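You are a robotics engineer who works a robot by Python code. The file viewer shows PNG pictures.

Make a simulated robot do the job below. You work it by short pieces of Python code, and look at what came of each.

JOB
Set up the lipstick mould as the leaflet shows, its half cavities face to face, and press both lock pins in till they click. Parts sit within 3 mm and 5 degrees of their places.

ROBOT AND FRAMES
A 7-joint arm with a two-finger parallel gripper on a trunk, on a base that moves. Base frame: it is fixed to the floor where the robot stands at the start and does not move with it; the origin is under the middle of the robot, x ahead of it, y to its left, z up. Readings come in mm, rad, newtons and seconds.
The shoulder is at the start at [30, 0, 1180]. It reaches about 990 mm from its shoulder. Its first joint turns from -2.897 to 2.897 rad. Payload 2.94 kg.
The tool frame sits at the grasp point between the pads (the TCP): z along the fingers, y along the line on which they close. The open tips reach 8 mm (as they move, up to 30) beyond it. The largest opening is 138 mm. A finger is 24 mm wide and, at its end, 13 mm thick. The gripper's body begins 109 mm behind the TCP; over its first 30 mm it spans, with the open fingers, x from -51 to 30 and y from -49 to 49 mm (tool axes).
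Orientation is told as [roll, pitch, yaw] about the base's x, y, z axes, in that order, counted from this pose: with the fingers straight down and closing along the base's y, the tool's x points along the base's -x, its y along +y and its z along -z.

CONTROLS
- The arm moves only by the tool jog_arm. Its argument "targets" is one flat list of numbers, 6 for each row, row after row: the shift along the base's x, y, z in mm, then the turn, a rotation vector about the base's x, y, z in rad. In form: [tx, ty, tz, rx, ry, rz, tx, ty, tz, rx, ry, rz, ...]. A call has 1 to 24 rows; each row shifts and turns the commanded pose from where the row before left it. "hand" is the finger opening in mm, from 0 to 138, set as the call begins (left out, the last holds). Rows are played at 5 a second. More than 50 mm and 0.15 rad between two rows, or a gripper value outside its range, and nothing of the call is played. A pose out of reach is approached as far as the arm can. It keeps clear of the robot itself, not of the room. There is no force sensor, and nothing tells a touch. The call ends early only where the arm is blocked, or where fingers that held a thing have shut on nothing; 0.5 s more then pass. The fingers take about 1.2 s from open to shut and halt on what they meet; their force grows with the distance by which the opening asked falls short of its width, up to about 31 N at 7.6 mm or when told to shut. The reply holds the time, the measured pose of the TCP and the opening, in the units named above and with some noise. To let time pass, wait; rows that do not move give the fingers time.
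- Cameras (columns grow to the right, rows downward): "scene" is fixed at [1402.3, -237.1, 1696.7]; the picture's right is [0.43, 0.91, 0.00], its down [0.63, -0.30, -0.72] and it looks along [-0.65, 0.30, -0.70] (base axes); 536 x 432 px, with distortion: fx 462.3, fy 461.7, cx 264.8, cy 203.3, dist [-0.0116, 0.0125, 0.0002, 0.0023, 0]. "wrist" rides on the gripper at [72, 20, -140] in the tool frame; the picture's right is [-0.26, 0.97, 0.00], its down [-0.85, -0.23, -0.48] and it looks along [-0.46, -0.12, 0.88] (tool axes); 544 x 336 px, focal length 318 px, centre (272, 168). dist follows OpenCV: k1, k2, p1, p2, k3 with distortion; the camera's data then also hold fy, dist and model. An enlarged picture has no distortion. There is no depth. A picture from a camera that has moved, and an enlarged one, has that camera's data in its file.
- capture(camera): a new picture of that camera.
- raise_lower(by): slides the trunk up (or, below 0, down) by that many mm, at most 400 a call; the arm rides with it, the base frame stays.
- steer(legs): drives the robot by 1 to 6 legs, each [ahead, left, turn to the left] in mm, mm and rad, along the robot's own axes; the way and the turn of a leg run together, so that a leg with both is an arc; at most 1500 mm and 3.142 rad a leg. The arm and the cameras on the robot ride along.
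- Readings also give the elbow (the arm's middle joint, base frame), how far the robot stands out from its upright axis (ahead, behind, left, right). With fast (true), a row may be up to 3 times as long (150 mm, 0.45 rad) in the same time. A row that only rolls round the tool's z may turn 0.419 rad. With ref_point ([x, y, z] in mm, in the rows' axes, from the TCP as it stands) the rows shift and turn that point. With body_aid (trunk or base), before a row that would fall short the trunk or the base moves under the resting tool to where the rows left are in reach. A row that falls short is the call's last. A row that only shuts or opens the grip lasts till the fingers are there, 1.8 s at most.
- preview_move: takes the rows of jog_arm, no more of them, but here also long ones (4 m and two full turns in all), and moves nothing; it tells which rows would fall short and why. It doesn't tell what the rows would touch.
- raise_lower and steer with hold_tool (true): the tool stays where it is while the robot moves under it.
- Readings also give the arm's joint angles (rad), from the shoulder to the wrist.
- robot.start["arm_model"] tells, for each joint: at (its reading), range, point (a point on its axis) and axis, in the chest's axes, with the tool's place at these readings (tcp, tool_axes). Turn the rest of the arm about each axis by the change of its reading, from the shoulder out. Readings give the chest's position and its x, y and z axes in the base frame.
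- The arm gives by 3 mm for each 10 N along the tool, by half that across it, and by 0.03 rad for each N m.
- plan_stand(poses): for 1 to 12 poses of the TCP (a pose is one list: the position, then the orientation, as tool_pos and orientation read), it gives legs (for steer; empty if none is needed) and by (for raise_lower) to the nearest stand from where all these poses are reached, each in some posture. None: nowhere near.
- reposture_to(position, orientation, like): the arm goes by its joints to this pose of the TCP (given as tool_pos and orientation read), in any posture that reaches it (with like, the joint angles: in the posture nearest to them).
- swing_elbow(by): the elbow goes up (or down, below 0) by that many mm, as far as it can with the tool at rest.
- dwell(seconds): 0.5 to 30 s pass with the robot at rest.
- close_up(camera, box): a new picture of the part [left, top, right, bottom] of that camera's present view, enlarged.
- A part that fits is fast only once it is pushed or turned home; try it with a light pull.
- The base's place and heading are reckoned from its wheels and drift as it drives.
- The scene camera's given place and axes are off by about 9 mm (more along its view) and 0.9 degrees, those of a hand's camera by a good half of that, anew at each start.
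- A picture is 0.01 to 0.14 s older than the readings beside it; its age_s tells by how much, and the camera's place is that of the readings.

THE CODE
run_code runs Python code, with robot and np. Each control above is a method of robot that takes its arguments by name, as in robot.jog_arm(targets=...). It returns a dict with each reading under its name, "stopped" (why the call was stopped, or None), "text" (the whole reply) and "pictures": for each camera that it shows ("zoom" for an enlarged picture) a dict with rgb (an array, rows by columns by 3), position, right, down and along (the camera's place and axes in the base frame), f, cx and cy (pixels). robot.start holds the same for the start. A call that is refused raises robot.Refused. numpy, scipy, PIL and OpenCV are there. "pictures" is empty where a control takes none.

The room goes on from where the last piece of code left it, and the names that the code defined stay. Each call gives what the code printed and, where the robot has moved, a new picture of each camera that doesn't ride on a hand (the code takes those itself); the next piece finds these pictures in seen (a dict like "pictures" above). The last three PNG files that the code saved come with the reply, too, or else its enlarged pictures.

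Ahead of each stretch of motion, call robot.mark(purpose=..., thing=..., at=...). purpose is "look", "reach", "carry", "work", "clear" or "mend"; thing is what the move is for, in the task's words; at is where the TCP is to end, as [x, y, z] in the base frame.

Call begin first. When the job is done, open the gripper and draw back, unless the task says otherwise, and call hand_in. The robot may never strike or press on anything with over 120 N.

Request:
begin()

```text
The code runs in /workdir/runs/start0.
t: 0.0
tool_pos: [425.7, -34.7, 1163.0]
orientation: [0.0, 0.0, -0.001]
width: 137.9
joint angles: [0.258, 0.08, 0.182, 1.883, -0.016, 1.18, -0.072]
elbow: [93.1, -10.4, 1534.9]
trunk travel left (down, up): [-400.0, 53.0]
robot x, y, heading: [-2.3, 8.1, 0.003]
stands out: [478.0, 283.0, 283.0, 283.0]
chest position: [-0.1, 0.2, 1179.8]
chest axes: [[1.0, 0.0, 0.0], [0.0, 1.0, 0.0], [0.0, 0.0, 1.0]]
at 0 s; pictures: scene
```

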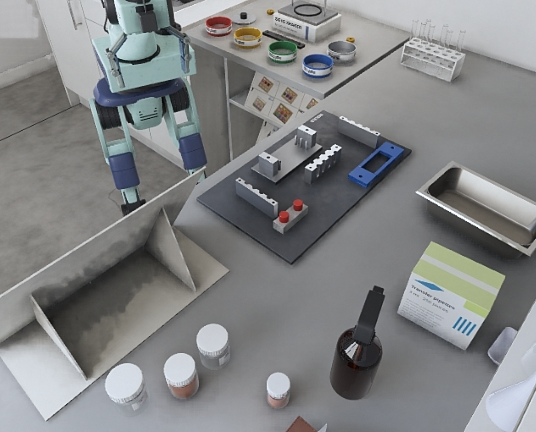

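```python
print(robot.start['text'])
print(robot.start['arm_model'])
from PIL import Image
def sv(p,n): Image.fromarray(np.asarray(p['rgb']).astype('uint8')).save(n)
z=robot.close_up(camera='scene',box=[190,95,420,275]);print(z['text'])
z0=z['pictures']['zoom'];sv(z0,'z0.png')
w=robot.capture(camera='wrist');w0=w['pictures']['wrist'];sv(w0,'w0.png')
print({k:v for k,v in z0.items() if k!='rgb'},z0['rgb'].shape)
print({k:v for k,v in w0.items() if k!='rgb'})
```

```text
t: 0.0
tool_pos: [425.7, -34.7, 1163.0]
orientation: [0.0, 0.0, -0.001]
width: 137.9
joint angles: [0.258, 0.08, 0.182, 1.883, -0.016, 1.18, -0.072]
elbow: [93.1, -10.4, 1534.9]
trunk travel left (down, up): [-400.0, 53.0]
robot x, y, heading: [-2.3, 8.1, 0.003]
stands out: [478.0, 283.0, 283.0, 283.0]
chest position: [-0.1, 0.2, 1179.8]
chest axes: [[1.0, 0.0, 0.0], [0.0, 1.0, 0.0], [0.0, 0.0, 1.0]]
{'at': [0.25848, 0.07976, 0.18117, 1.88286, -0.01553, 1.18037, -0.07208], 'range': [[-2.86234, 2.86234], [-1.46608, 2.05949], [-2.56563, 2.56563], [0.03491, 2.56563], [-2.86234, 2.86234], [-2.00713, 2.00713], [-3.00197, 3.00197]], 'point': [[30.0, 0.0, -140.0], [30.0, 0.0, 0.0], [38.3, -2.2, 107.7], [91.7, -9.9, 356.2], [208.0, -18.9, 345.2], [427.5, -34.7, 254.6], [427.5, -34.7, 184.6]], 'axis': [[0.0, 0.0, -1.0], [0.2556, 0.9668, 0.0], [0.077, -0.0204, 0.9968], [0.0778, 0.9969, 0.0143], [0.9223, -0.0665, -0.3806], [0.0719, 0.9974, 0.0], [0.0, 0.0, -1.0]], 'slides': [False, False, False, False, False, False, False], 'tcp': [427.5, -34.7, -17.4], 'tool_axes': [[-1.0, 0.0, 0.0], [0.0, 1.0, 0.0], [0.0, 0.0, -1.0]]}
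2.33 times; it has an f, cx and cy of its own
{'position': array([1402.3, -237.1, 1696.7]), 'right': array([0.4254, 0.905 , 0.    ]), 'down': array([ 0.6325, -0.2973, -0.7152]), 'along': array([-0.6473,  0.3042, -0.6989]), 'f': 1077.1, 'cx': 174.7, 'cy': 259.6, 'age_s': 0.045} (434, 536, 3)
{'position': array([ 355.8,  -15. , 1301.2]), 'right': array([0.2626, 0.9649, 0.001 ]), 'down': array([ 0.8486, -0.2315,  0.4759]), 'along': array([ 0.4594, -0.1241, -0.8795]), 'f': 317.5, 'cx': 272.0, 'cy': 168.0, 'age_s': 0.035}
at 0 s; pictures: z0.png, w0.png
```

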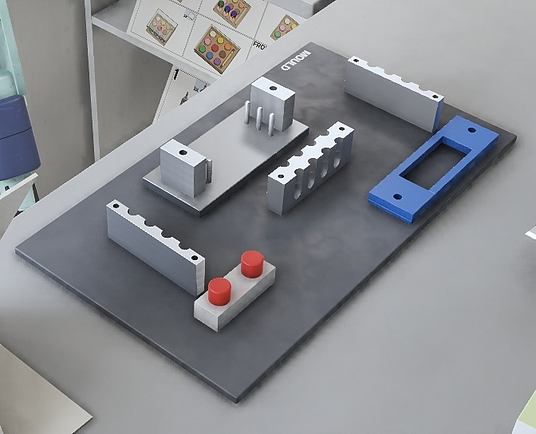

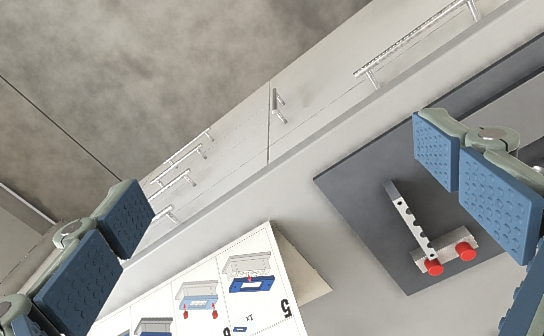

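```python
def cu(cam,box,n=None,scale=1):
    z=robot.close_up(camera=cam,box=list(map(int,box)))['pictures']['zoom']
    if n:
        im=Image.fromarray(np.asarray(z['rgb']).astype('uint8'))
        if scale!=1: im=im.resize((int(im.width*scale),int(im.height*scale)),Image.LANCZOS)
        im.save(n)
    return z
a=cu('wrist',[90,200,310,336],'a.png',2)
b=cu('scene',[245,110,345,190],'b.png',2)
c=cu('wrist',[350,160,510,300],'c.png',2)
```

```text
at 0 s; pictures: a.png, b.png, c.png
```

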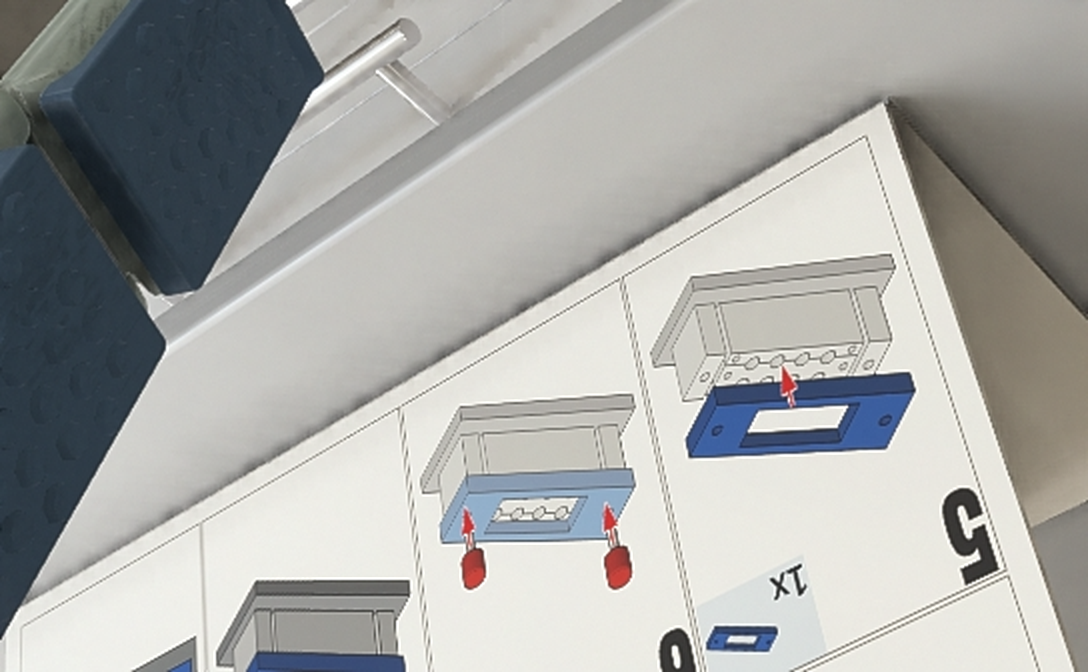

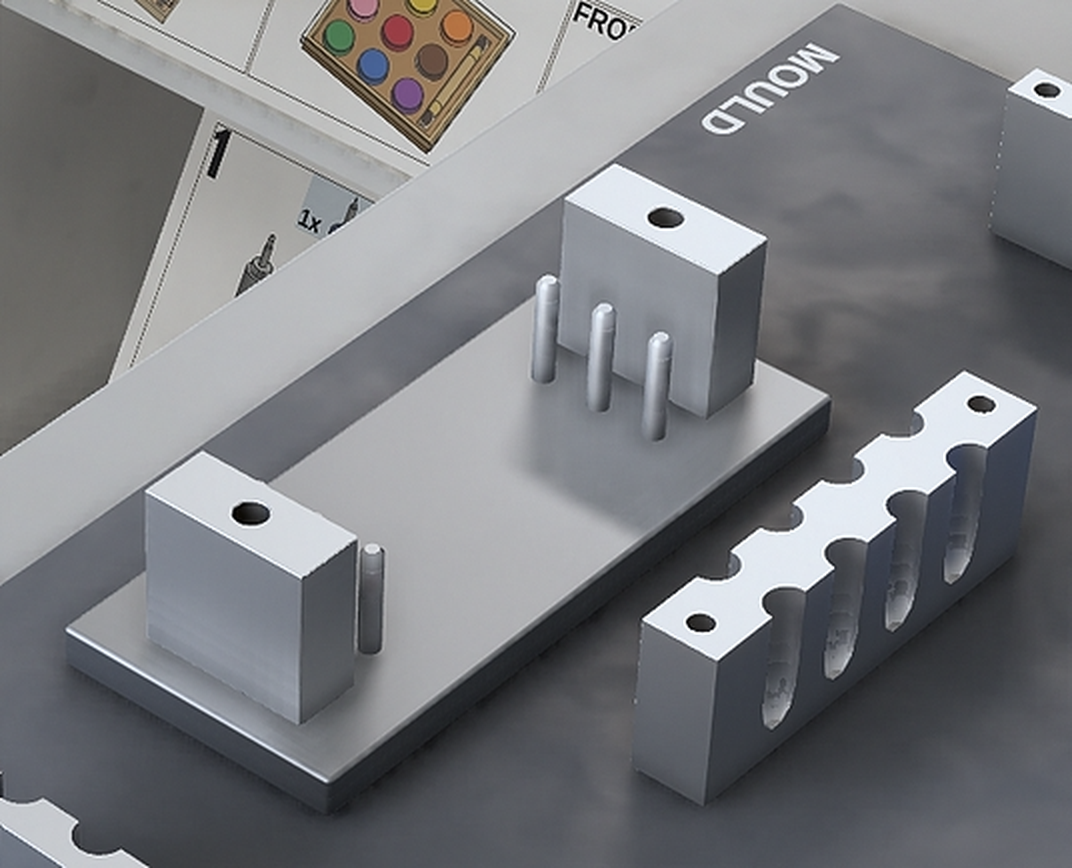

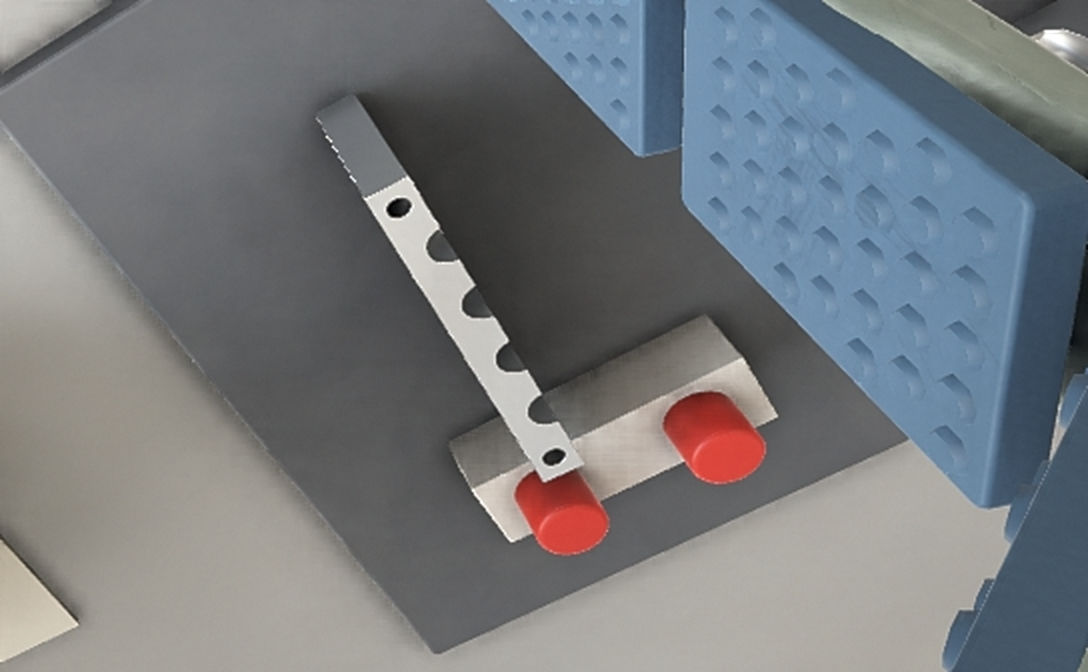

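```python
def ray(p,u,v):
    d=np.array(p['along'])+np.array(p['right'])*(u-p['cx'])/p['f']+np.array(p['down'])*(v-p['cy'])/p.get('fy',p['f'])
    return np.array(p['position'],float),d/np.linalg.norm(d)
def onz(p,u,v,z):
    o,d=ray(p,u,v);return o+d*(z-o[2])/d[2]
def tri(*rs):
    A=np.zeros((3,3));B=np.zeros(3)
    for o,d in rs:
        M=np.eye(3)-np.outer(d,d);A+=M;B+=M@o
    X=np.linalg.solve(A,B)
    return X,[round(float(np.linalg.norm(np.cross(X-o,d))),2) for o,d in rs]
def proj(p,X):
    X=np.asarray(X,float)-p['position']
    z=X@p['along']
    return np.stack([p['cx']+p['f']*(X@p['right'])/z,p['cy']+p.get('fy',p['f'])*(X@p['down'])/z],-1)
np.set_printoptions(precision=2,suppress=True,linewidth=150)
d=cu('scene',[225,165,320,245],'d.png',2)
e=cu('scene',[325,108,415,195],'e.png',2)
for n in 'abcde': print(n,{k:v for k,v in globals()[n].items() if k!='rgb'},globals()[n]['rgb'].shape)
print(tri(ray(c,574/2,529/2),ray(z0,219.5,285)))
print(tri(ray(c,729/2,457/2),ray(z0,252.5,258)))
print(tri(ray(c,437/2,654/2),ray(z0,236,397)))
print(tri(ray(w0,313,179),ray(z0,15,248)))
print(tri(ray(c,399/2,207/2),ray(z0,116,206)))
```

```text
a {'position': array([ 355.8,  -15. , 1301.2]), 'right': array([0.26, 0.96, 0.  ]), 'down': array([ 0.85, -0.23,  0.48]), 'along': array([ 0.46, -0.12, -0.88]), 'f': 784.3, 'cx': 449.9, 'cy': -79.1, 'age_s': 0.035} (336, 544, 3)
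b {'position': array([1402.3, -237.1, 1696.7]), 'right': array([0.43, 0.91, 0.  ]), 'down': array([ 0.63, -0.3 , -0.72]), 'along': array([-0.65,  0.3 , -0.7 ]), 'f': 2478.5, 'cx': 106.3, 'cy': 503.3, 'age_s': 0.045} (434, 536, 3)
c {'position': array([ 355.8,  -15. , 1301.2]), 'right': array([0.26, 0.96, 0.  ]), 'down': array([ 0.85, -0.23,  0.48]), 'along': array([ 0.46, -0.12, -0.88]), 'f': 761.9, 'cx': -107.2, 'cy': 19.2, 'age_s': 0.035} (336, 544, 3)
d {'position': array([1402.3, -237.1, 1696.7]), 'right': array([0.43, 0.91, 0.  ]), 'down': array([ 0.63, -0.3 , -0.72]), 'along': array([-0.65,  0.3 , -0.7 ]), 'f': 2500.6, 'cx': 226.4, 'cy': 207.7, 'age_s': 0.045} (434, 536, 3)
e {'position': array([1402.3, -237.1, 1696.7]), 'right': array([0.43, 0.91, 0.  ]), 'down': array([ 0.63, -0.3 , -0.72]), 'along': array([-0.65,  0.3 , -0.7 ]), 'f': 2301.1, 'cx': -255.3, 'cy': 475.2, 'age_s': 0.045} (434, 536, 3)
(array([763.89, 118.54, 956.54]), [8.52, 8.52])
(array([744.55, 164.1 , 957.29]), [8.09, 8.09])
(array([864.77,  85.82, 915.8 ]), [8.23, 8.23])
(array([589.11, -29.33, 912.26]), [11.12, 11.12])
(array([622.59,  72.27, 962.6 ]), [10.15, 10.15])
at 0 s; pictures: d.png, e.png
```

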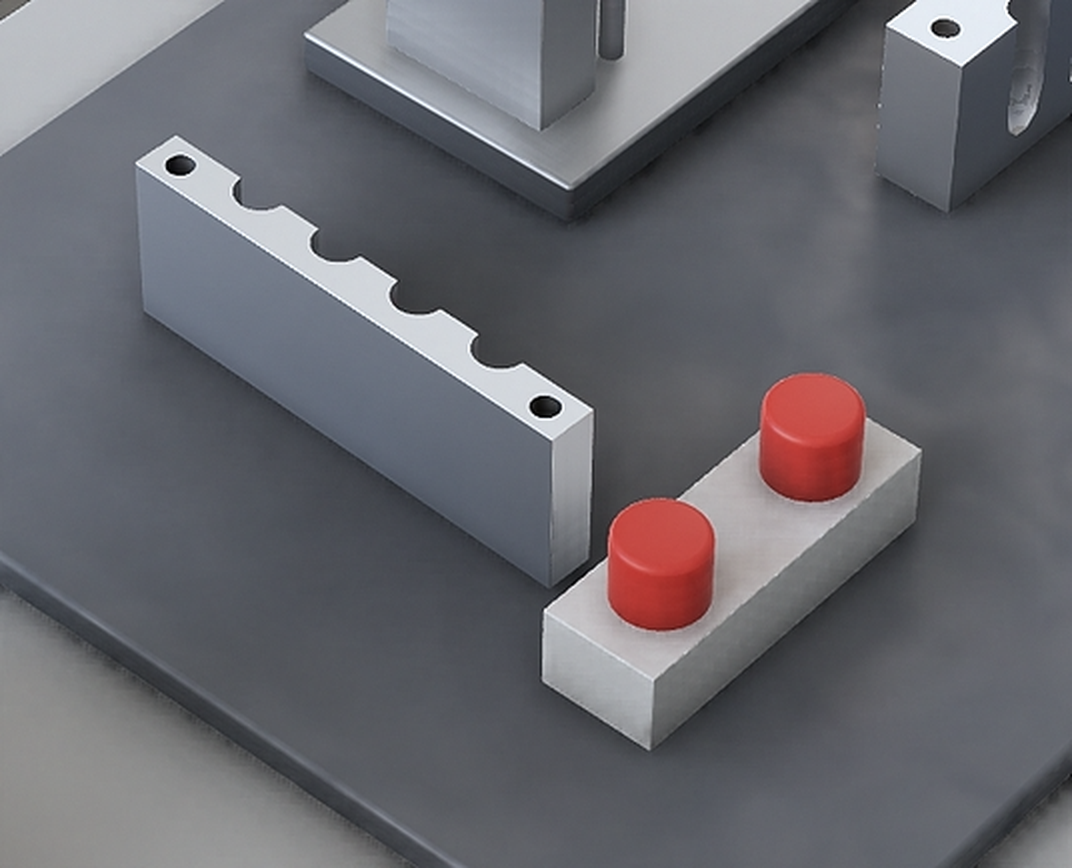

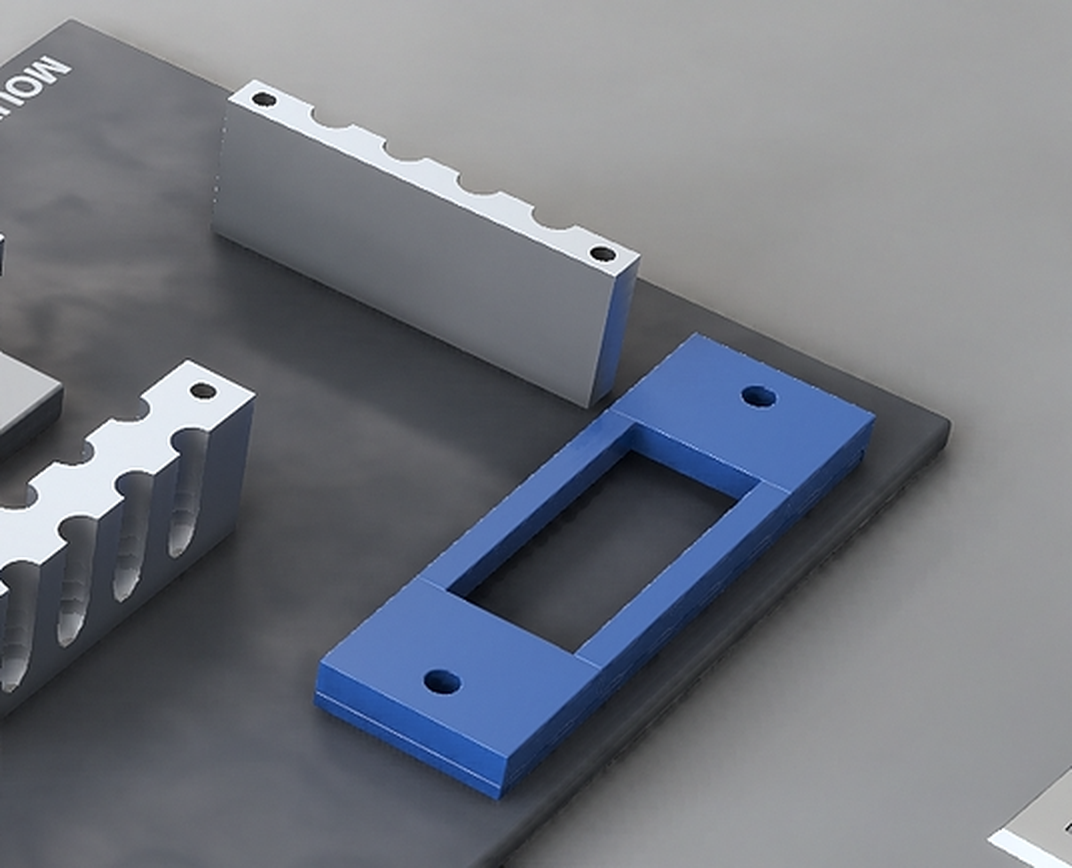

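```python
s0=robot.start['pictures']['scene']
def P(p,u,v,z,s=2): return onz(p,u/s,v/s,z)
print('A holes',P(d,180,165,960),P(d,545,406,960))
print('M holes',P(b,700,622,960),P(b,981,404,960))
print('B holes',P(e,264,99,960),P(e,602,254,960))
print('post holes',P(b,251,513,968),P(b,665,217,968))
print('collar',P(e,441,681,928),P(e,758,396,928))
print('pins',P(d,661,535,957),P(d,813,409,957))
print('mat',[onz(z0,u,v,915) for u,v in [(15,248),(236,397),(517,137),(312,42)]])
print('leaflet base', [onz(s0,u,v,910) for u,v in [(229,270),(46,420),(173,224)]])
print('leaflet corner wrist',onz(w0,270,220,910),onz(w0,332,290,910))
for z in (1050,1100,1150): print('top',onz(s0,206,165,z),onz(s0,0,298,z))
f=cu('scene',[0,140,260,432],'f.png',2)
```

```text
A holes [622.18  62.56 960.  ] [725.7  102.38 960.  ]
M holes [652.85 239.51 960.  ] [609.87 341.5  960.  ]
B holes [501.61 428.   960.  ] [603.87 471.29 960.  ]
post holes [581.53 158.56 968.  ] [518.82 303.72 968.  ]
collar [704.58 358.09 928.  ] [641.77 502.41 928.  ]
pins [767.5  108.74 957.  ] [747.93 154.76 957.  ]
mat [array([591.21, -41.2 , 915.  ]), array([865.69,  77.29, 915.  ]), array([662.87, 554.92, 915.  ]), array([385.92, 439.15, 915.  ])]
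leaflet base [array([824.83, -49.63, 910.  ]), array([ 982.73, -437.59,  910.  ]), array([ 645.25, -117.46,  910.  ])]
leaflet corner wrist [647.03 -97.04 910.  ] [824.88 -32.25 910.  ]
top [ 640.02  -20.96 1050.  ] [ 820.12 -447.53 1050.  ]
top [ 698.96  -37.67 1100.  ] [ 865.13 -431.26 1100.  ]
top [ 757.89  -54.38 1150.  ] [ 910.14 -414.99 1150.  ]
at 0 s; pictures: f.png
```

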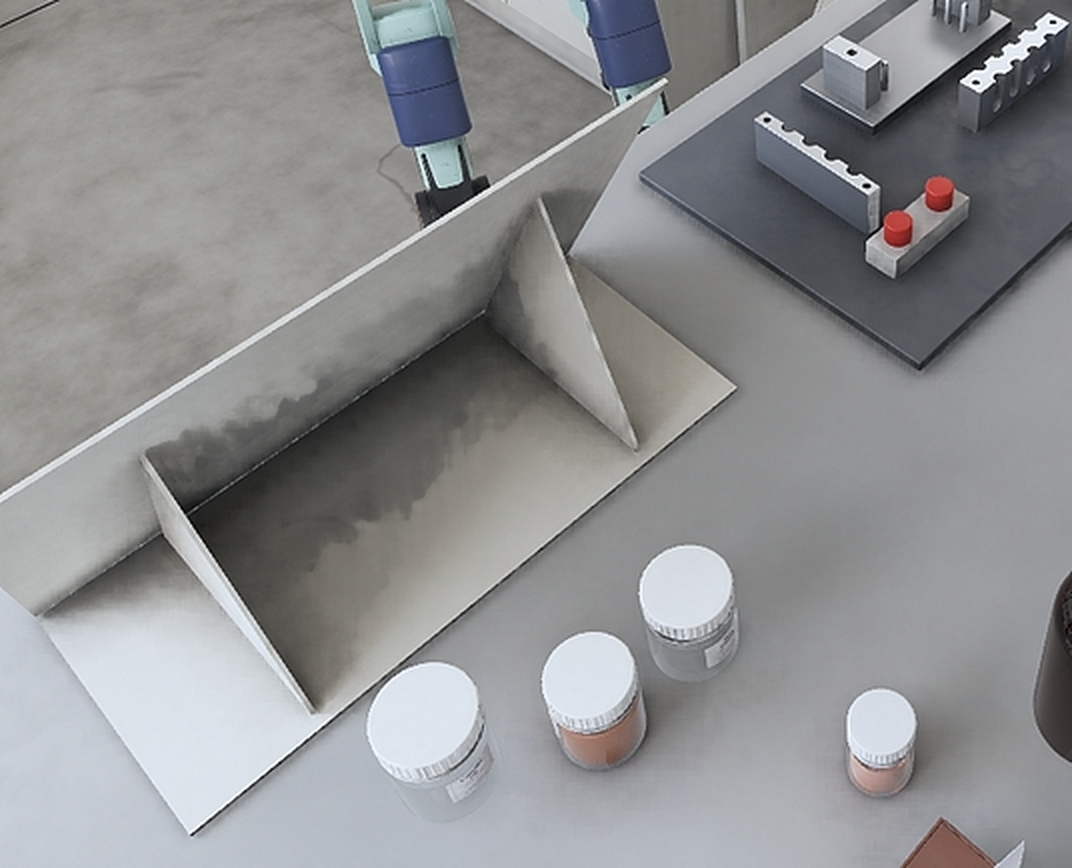

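```python
from scipy.spatial.transform import Rotation as Rot, Slerp
R0=np.diag([-1.,1,-1])
def Rof(o): return Rot.from_euler('xyz',o).as_matrix()@R0
st=robot.start
Rt=Rof(st['orientation']);pt=np.array(st['tool_pos'])
camt=Rt.T@(w0['position']-pt); camR=Rt.T@np.stack([w0['right'],w0['down'],w0['along']],1)
print(camt,camR, w.keys())
def vcam(p,o):
    R=Rof(o);C=R@camR
    return dict(position=np.array(p)+R@camt,right=C[:,0],down=C[:,1],along=C[:,2],f=317.5,cx=272,cy=168)
L=np.array([[647,-100,910],[805,-490,910],[920,-440,1160],[760,-50,1160]])
for p,o in [([426,-35,1163],[0,0,0]),([480,20,1200],[0,-.4,-.1]),([480,20,1220],[0,-.45,-.15]),([480,40,1200],[0,-.5,-.25])]:
    print(proj(vcam(p,o),L).ravel())
print(w['text'])
```

```text
[  69.92   19.63 -138.2 ] [[-0.26 -0.85 -0.46]
 [ 0.97 -0.23 -0.12]
 [-0.   -0.48  0.88]] dict_keys(['stopped', 'text', 'taken', 'pictures'])
[268.13 220.22  94.21 326.67  80.81 539.12 344.9  454.74]
[215.49 106.28  86.91 218.08 120.4  353.01 290.46 283.44]
[218.51  87.79 101.49 202.53 140.86 326.9  297.08 255.42]
[217.9   91.67 119.93 206.47 165.78 323.46 305.15 258.89]
taken
at 0 s; pictures: none, as the robot has not moved
```

```python
cmdP=np.array(st['tool_pos'],float);cmdR=Rof([0,0,0])
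last=st
LOG=[]
def rows_to(wps,step=45,astep=0.13,p=None,R=None):
    p=cmdP.copy() if p is None else p;R=cmdR.copy() if R is None else R
    rows=[]
    for wp in wps:
        q,Q=np.array(wp[0],float),wp[1]
        s=wp[2] if len(wp)>2 else step
        if Q is None:Q=R
        dv=q-p;rv=Rot.from_matrix(Q@R.T).as_rotvec()
        n=max(1,int(np.ceil(max(np.linalg.norm(dv)/s,np.linalg.norm(rv)/astep))))
        rows+= [np.r_[dv/n,rv/n]]*n
        p,R=q,Q
    return np.array(rows),p,R
def go(wps,hand=None,**k):
    global cmdP,cmdR,last
    rows,p,R=rows_to(wps,**k)
    assert len(rows)<=24,len(rows)
    kw={} if hand is None else dict(hand=hand)
    r=robot.jog_arm(targets=[float(x) for x in rows.ravel()],**kw)
    cmdP,cmdR=p,R;last=r
    LOG.append((p,R,r['tool_pos'],r['orientation'],r['width']))
    print('cmd',p,Rot.from_matrix(R@R0.T).as_euler('xyz').round(4).tolist(),'| got',r['tool_pos'],r['orientation'],'w',r['width'],'stopped',r['stopped'])
    if r['stopped']: print(r['text'])
    return r
robot.mark(purpose='look',thing='leaflet',at=[480,30,1200])
r=go([([480,30,1200],Rof([0,-.5,-.33]))])
print(r['text'])
w1=robot.capture(camera='wrist')['pictures']['wrist'];sv(w1,'w1.png')
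```

```text
cmd [ 480.   30. 1200.] [0.0, -0.5, -0.33] | got [452.9, -1.9, 1180.0] [-0.024, -0.245, -0.158] w 137.9 stopped stopped in row 4: the arm was blocked (arm near the robot's body); the commanded pose is now the measured one
t: 1.8
tool_pos: [452.9, -1.9, 1180.0]
orientation: [-0.024, -0.245, -0.158]
width: 137.9
joint angles: [0.033, -0.031, 0.072, 1.979, -0.084, 0.96, 0.239]
elbow: [52.2, 3.5, 1542.0]
joints allow a turn about the tool's z of: [2.618, -3.142]
trunk travel left (down, up): [-400.0, 53.0]
robot x, y, heading: [-2.3, 8.1, 0.003]
stands out: [481.0, 283.0, 283.0, 283.0]
chest position: [-0.5, 0.5, 1179.9]
chest axes: [[1.0, 0.0, 0.0004], [0.0, 1.0, -0.0004], [-0.0004, 0.0004, 1.0]]
stopped in row 4: the arm was blocked (arm near the robot's body); the commanded pose is now the measured one
t: 1.8
tool_pos: [452.9, -1.9, 1180.0]
orientation: [-0.024, -0.245, -0.158]
width: 137.9
joint angles: [0.033, -0.031, 0.072, 1.979, -0.084, 0.96, 0.239]
elbow: [52.2, 3.5, 1542.0]
joints allow a turn about the tool's z of: [2.618, -3.142]
trunk travel left (down, up): [-400.0, 53.0]
robot x, y, heading: [-2.3, 8.1, 0.003]
stands out: [481.0, 283.0, 283.0, 283.0]
chest position: [-0.5, 0.5, 1179.9]
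chest axes: [[1.0, 0.0, 0.0004], [0.0, 1.0, -0.0004], [-0.0004, 0.0004, 1.0]]
stopped in row 4: the arm was blocked (arm near the robot's body); the commanded pose is now the measured one
at 2 s; pictures: scene, w1.png
```

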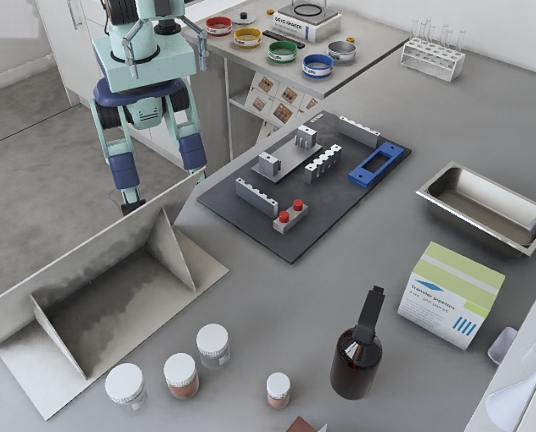

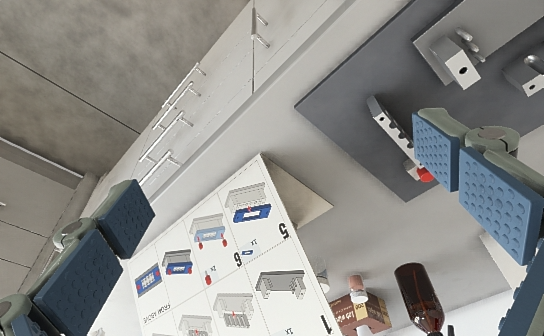

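```python
cmdP=np.array(r['tool_pos']);cmdR=Rof(r['orientation'])
r1=r
def rot180(n): Image.open(n).rotate(180).save(n)
a1=cu('wrist',[200,260,325,336],'a.png',2);rot180('a.png')
a2=cu('wrist',[120,240,250,336],'b.png',2);rot180('b.png')
a3=cu('wrist',[170,175,300,260],'c.png',2);rot180('c.png')
```

```text
at 2 s; pictures: a.png, b.png, c.png
```

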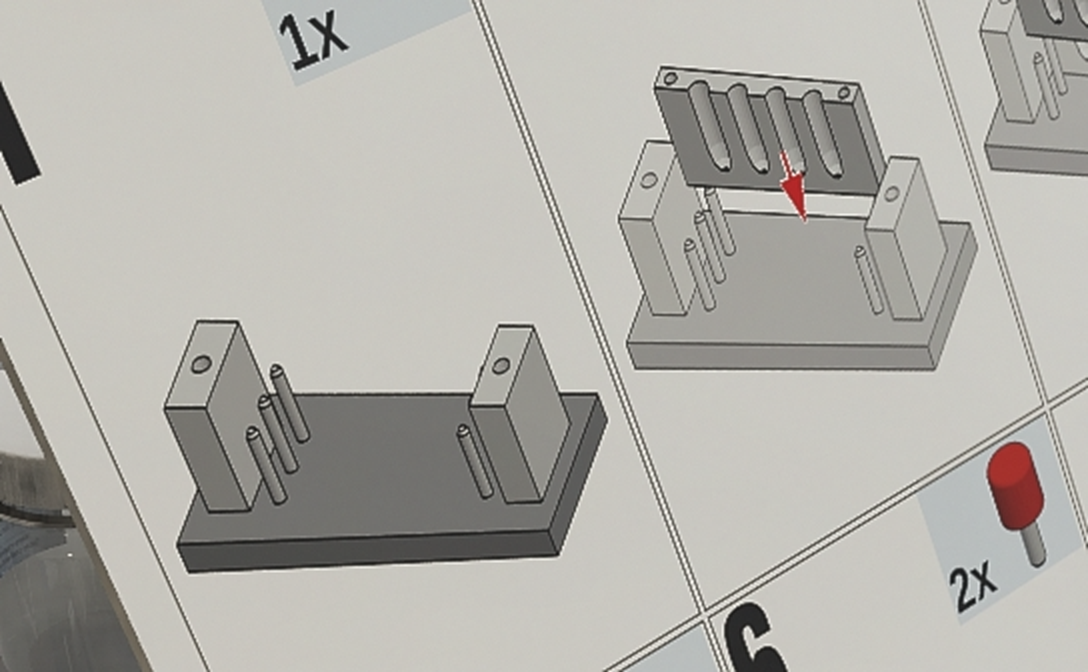

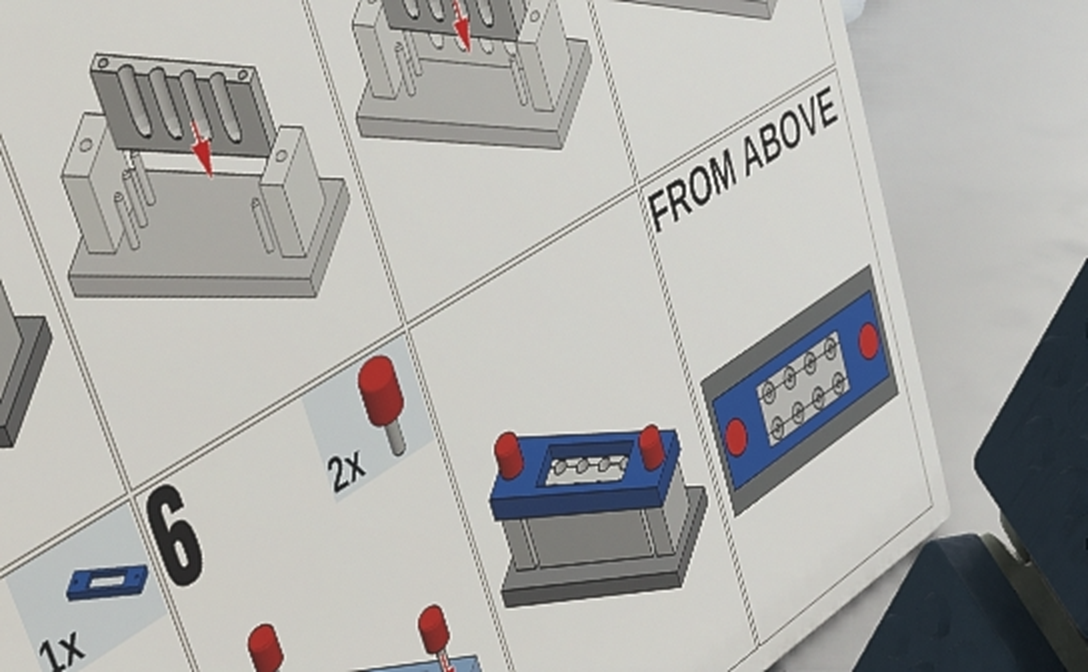

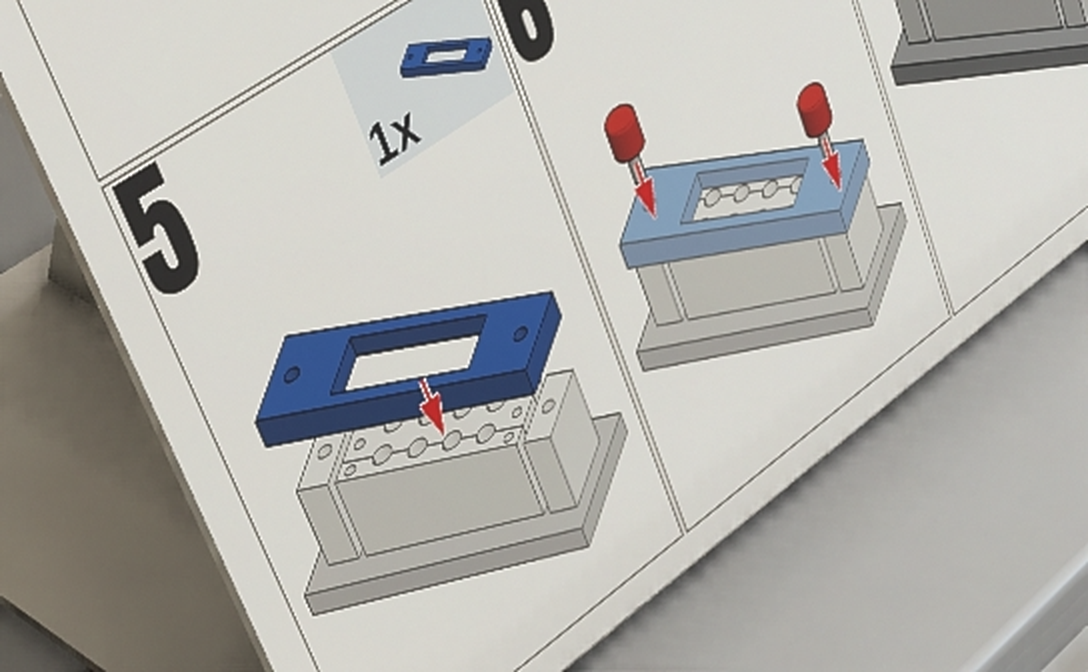

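```python
import time
dg=np.pi/180
poses=[[674,92,980,0,0,21*dg],[565,248,1060,0,0,113*dg],[565,248,985,0,0,113*dg],[631,300,980,0,0,113*dg],[553,460,980,0,0,23*dg],[553,460,1060,0,0,23*dg],[535,235,990,0,0,-67*dg],[673,440,950,0,0,-67*dg],[673,440,1050,0,0,-67*dg],[767,119,970,0,0,-67*dg],[767,119,1060,0,0,-67*dg]]
print(robot.plan_stand(poses=poses)['text'])
U=np.array([np.cos(23.3*dg),np.sin(23.3*dg),0]);V=np.array([-U[1],U[0],0])
for u,v in [(200,205),(400,80),(500,17)]:
    X=onz(w0,u,v,910);print(X,X@U,X@V)
X,e_=tri(ray(w0,275,90),ray(w1,256,13));print(X,X@U,e_)
X,e_=tri(ray(w0,213,128),ray(w1,200,62));print(X,X@U,e_)
g=cu('scene',[40,0,300,230],'a.png',2)
```

```text
legs: [[150.0, 150.0, 0.0]]
by: 0.0
[ 592.5  -190.55  910.  ] 468.811966973336 -409.3732671749901
[483.52 112.33 910.  ] 488.515031804618 -88.08477127316233
[442.31 225.33 910.  ] 495.3658082997233 31.99484184962381
[559.16 -60.53 513.97] 489.61941324097944 [3.09, 3.09]
[ 630.71 -264.51  445.61] 474.6466449168766 [1.54, 1.54]
at 2 s; pictures: scene, a.png
```

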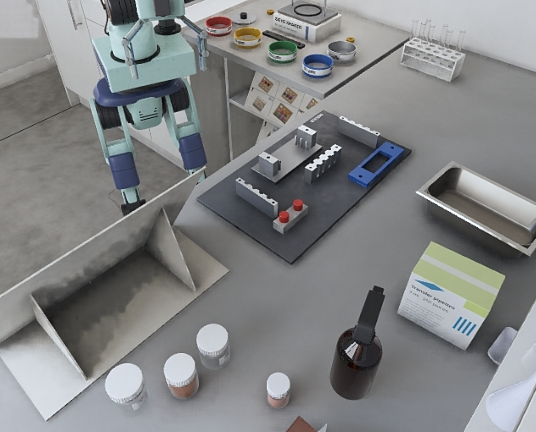

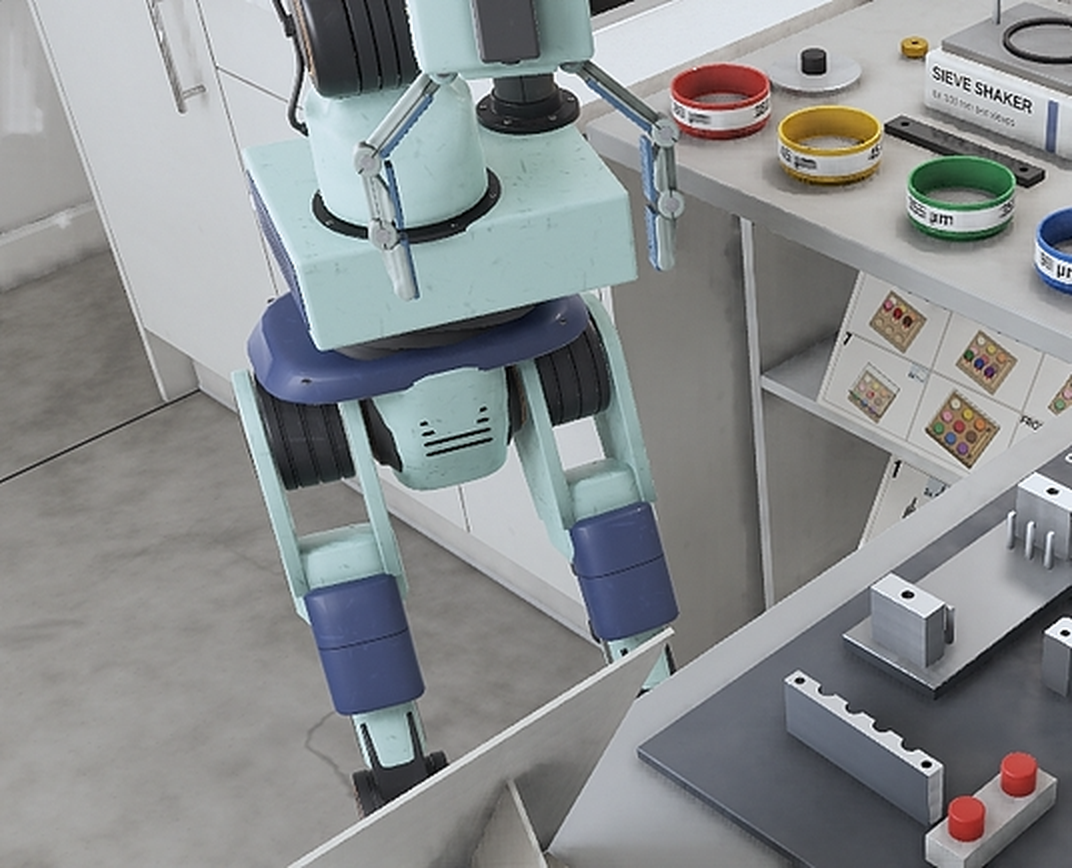

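```python
for u,v in [(583,133),(800,215),(1070,318)]:
    X=P(g,u,v,910);print(X,X@U,X@V)
for u,v in [(680,640),(1070,415)]:
    X=P(g,u,v,910);print(X,X@U,X@V)
print(tri(ray(g,409/2,298/2),(np.array(r1['tool_pos'])+Rof(r1['orientation'])@[0,-75,8],np.array([0,1.,0]))),np.array(r1['tool_pos'])+Rof(r1['orientation'])@[0,-75,8])
```

```text
[-315.89  213.39  910.  ] -205.72730961376828 320.9360573660724
[-53.67 346.71 910.  ] 87.84546774639641 339.6612498766314
[225.8  487.23 910.  ] 400.10825136037096 358.180101854417
[494.05  23.46 910.  ] 463.03603098807 -173.8737305166694
[361.12 411.24 910.  ] 494.332932092523 234.86617922598387
(array([ 441.43, -102.39, 1176.08]), [2.38, 2.38]) [ 442.56  -76.37 1173.99]
at 2 s; pictures: none, as the robot has not moved
```

```python
robot.mark(purpose='reach',thing='outer mould plate',at=[533,221,1180])
r=robot.steer(legs=[[122,20,0.40]]);print(r['text']);last=r
cmdP=np.array(r['tool_pos']);cmdR=Rof(r['orientation'])
w2=robot.capture(camera='wrist')['pictures']['wrist'];sv(w2,'w2.png')
```

```text
t: 3.5
tool_pos: [534.9, 213.7, 1179.6]
orientation: [-0.023, -0.243, 0.236]
width: 137.9
joint angles: [0.033, -0.031, 0.072, 1.977, -0.084, 0.962, 0.239]
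elbow: [161.2, 63.2, 1541.0]
trunk travel left (down, up): [-400.0, 53.0]
robot x, y, heading: [114.5, 42.4, 0.393]
stands out: [481.0, 283.0, 283.0, 283.0]
chest position: [113.8, 42.5, 1179.8]
chest axes: [[0.9233, 0.384, 0.0002], [-0.384, 0.9233, 0.0001], [-0.0001, -0.0002, 1.0]]
at 3 s; pictures: scene, w2.png
```

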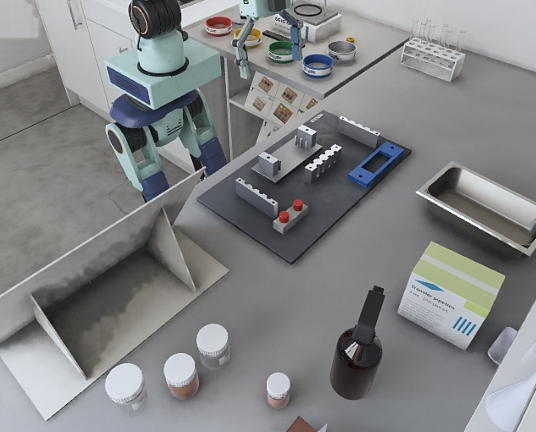

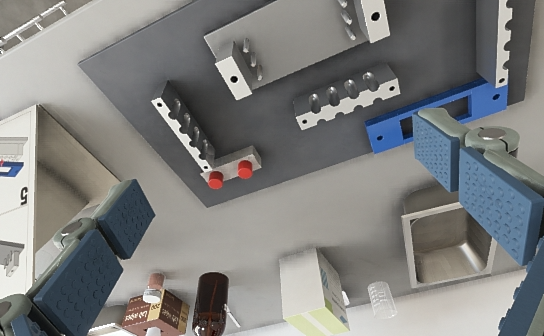

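```python
W2={}
for n,box in dict(baseL=[190,25,310,100],baseR=[310,0,410,62],M=[280,55,410,135],A=[115,78,275,177],pins=[185,138,276,194],col=[355,70,515,168],B=[400,0,544,92]).items():
    W2[n]=cu('wrist',box); print(n,W2[n]['position'].tolist(),W2[n]['along'].tolist(),W2[n]['f'],W2[n]['cx'],W2[n]['cy'])
def big(p,n,s=2):
    im=Image.fromarray(np.asarray(p['rgb']).astype('uint8'));im.resize((im.width*s,im.height*s),Image.LANCZOS).save(n)
def stack(ps,n,s=2,ax=0):
    arr=np.concatenate([np.asarray(p['rgb'] if isinstance(p,dict) else p).astype('uint8') for p in ps],ax)
    im=Image.fromarray(arr);im.resize((im.width*s,im.height*s),Image.LANCZOS).save(n)
stack([W2['baseL'],W2['baseR']],'a.png');stack([W2['M'],W2['A']],'b.png');stack([W2['pins'],W2['col']],'c.png')
S={}
for n,box in dict(baseL=[230,130,319,202],baseR=[265,105,354,177],M=[280,125,369,197],A=[225,165,314,237],pins=[245,180,334,252],B=[315,95,404,167],col=[332,128,421,200]).items():
    S[n]=cu('scene',box);print(n,S[n]['position'].tolist(),S[n]['along'].tolist(),S[n]['f'],S[n]['cx'],S[n]['cy'])
```

```text
baseL [427.3, 212.0, 1297.8] [0.6719, 0.011, -0.7405] 1422.2 370.6 640.6
baseR [427.3, 212.0, 1297.8] [0.6719, 0.011, -0.7405] 1720.4 -204.9 910.5
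M [427.3, 212.0, 1297.8] [0.6719, 0.011, -0.7405] 1328.4 -33.5 473.5
A [427.3, 212.0, 1297.8] [0.6719, 0.011, -0.7405] 1077.4 533.3 305.5
pins [427.3, 212.0, 1297.8] [0.6719, 0.011, -0.7405] 1897.8 520.1 180.0
col [427.3, 212.0, 1297.8] [0.6719, 0.011, -0.7405] 1079.4 -282.2 334.6
B [427.3, 212.0, 1297.8] [0.6719, 0.011, -0.7405] 1159.4 -449.4 613.6
baseL [1402.3, -237.1, 1696.7] [-0.6473, 0.3042, -0.6989] 2779.7 209.8 441.5
baseR [1402.3, -237.1, 1696.7] [-0.6473, 0.3042, -0.6989] 2776.4 -0.3 591.7
M [1402.3, -237.1, 1696.7] [-0.6473, 0.3042, -0.6989] 2779.7 -90.8 471.5
A [1402.3, -237.1, 1696.7] [-0.6473, 0.3042, -0.6989] 2779.7 239.8 230.9
pins [1402.3, -237.1, 1696.7] [-0.6473, 0.3042, -0.6989] 2783.0 119.6 140.3
B [1402.3, -237.1, 1696.7] [-0.6473, 0.3042, -0.6989] 2783.0 -301.5 652.8
col [1402.3, -237.1, 1696.7] [-0.6473, 0.3042, -0.6989] 2783.0 -403.9 453.7
at 3 s; pictures: a.png, b.png, c.png
```

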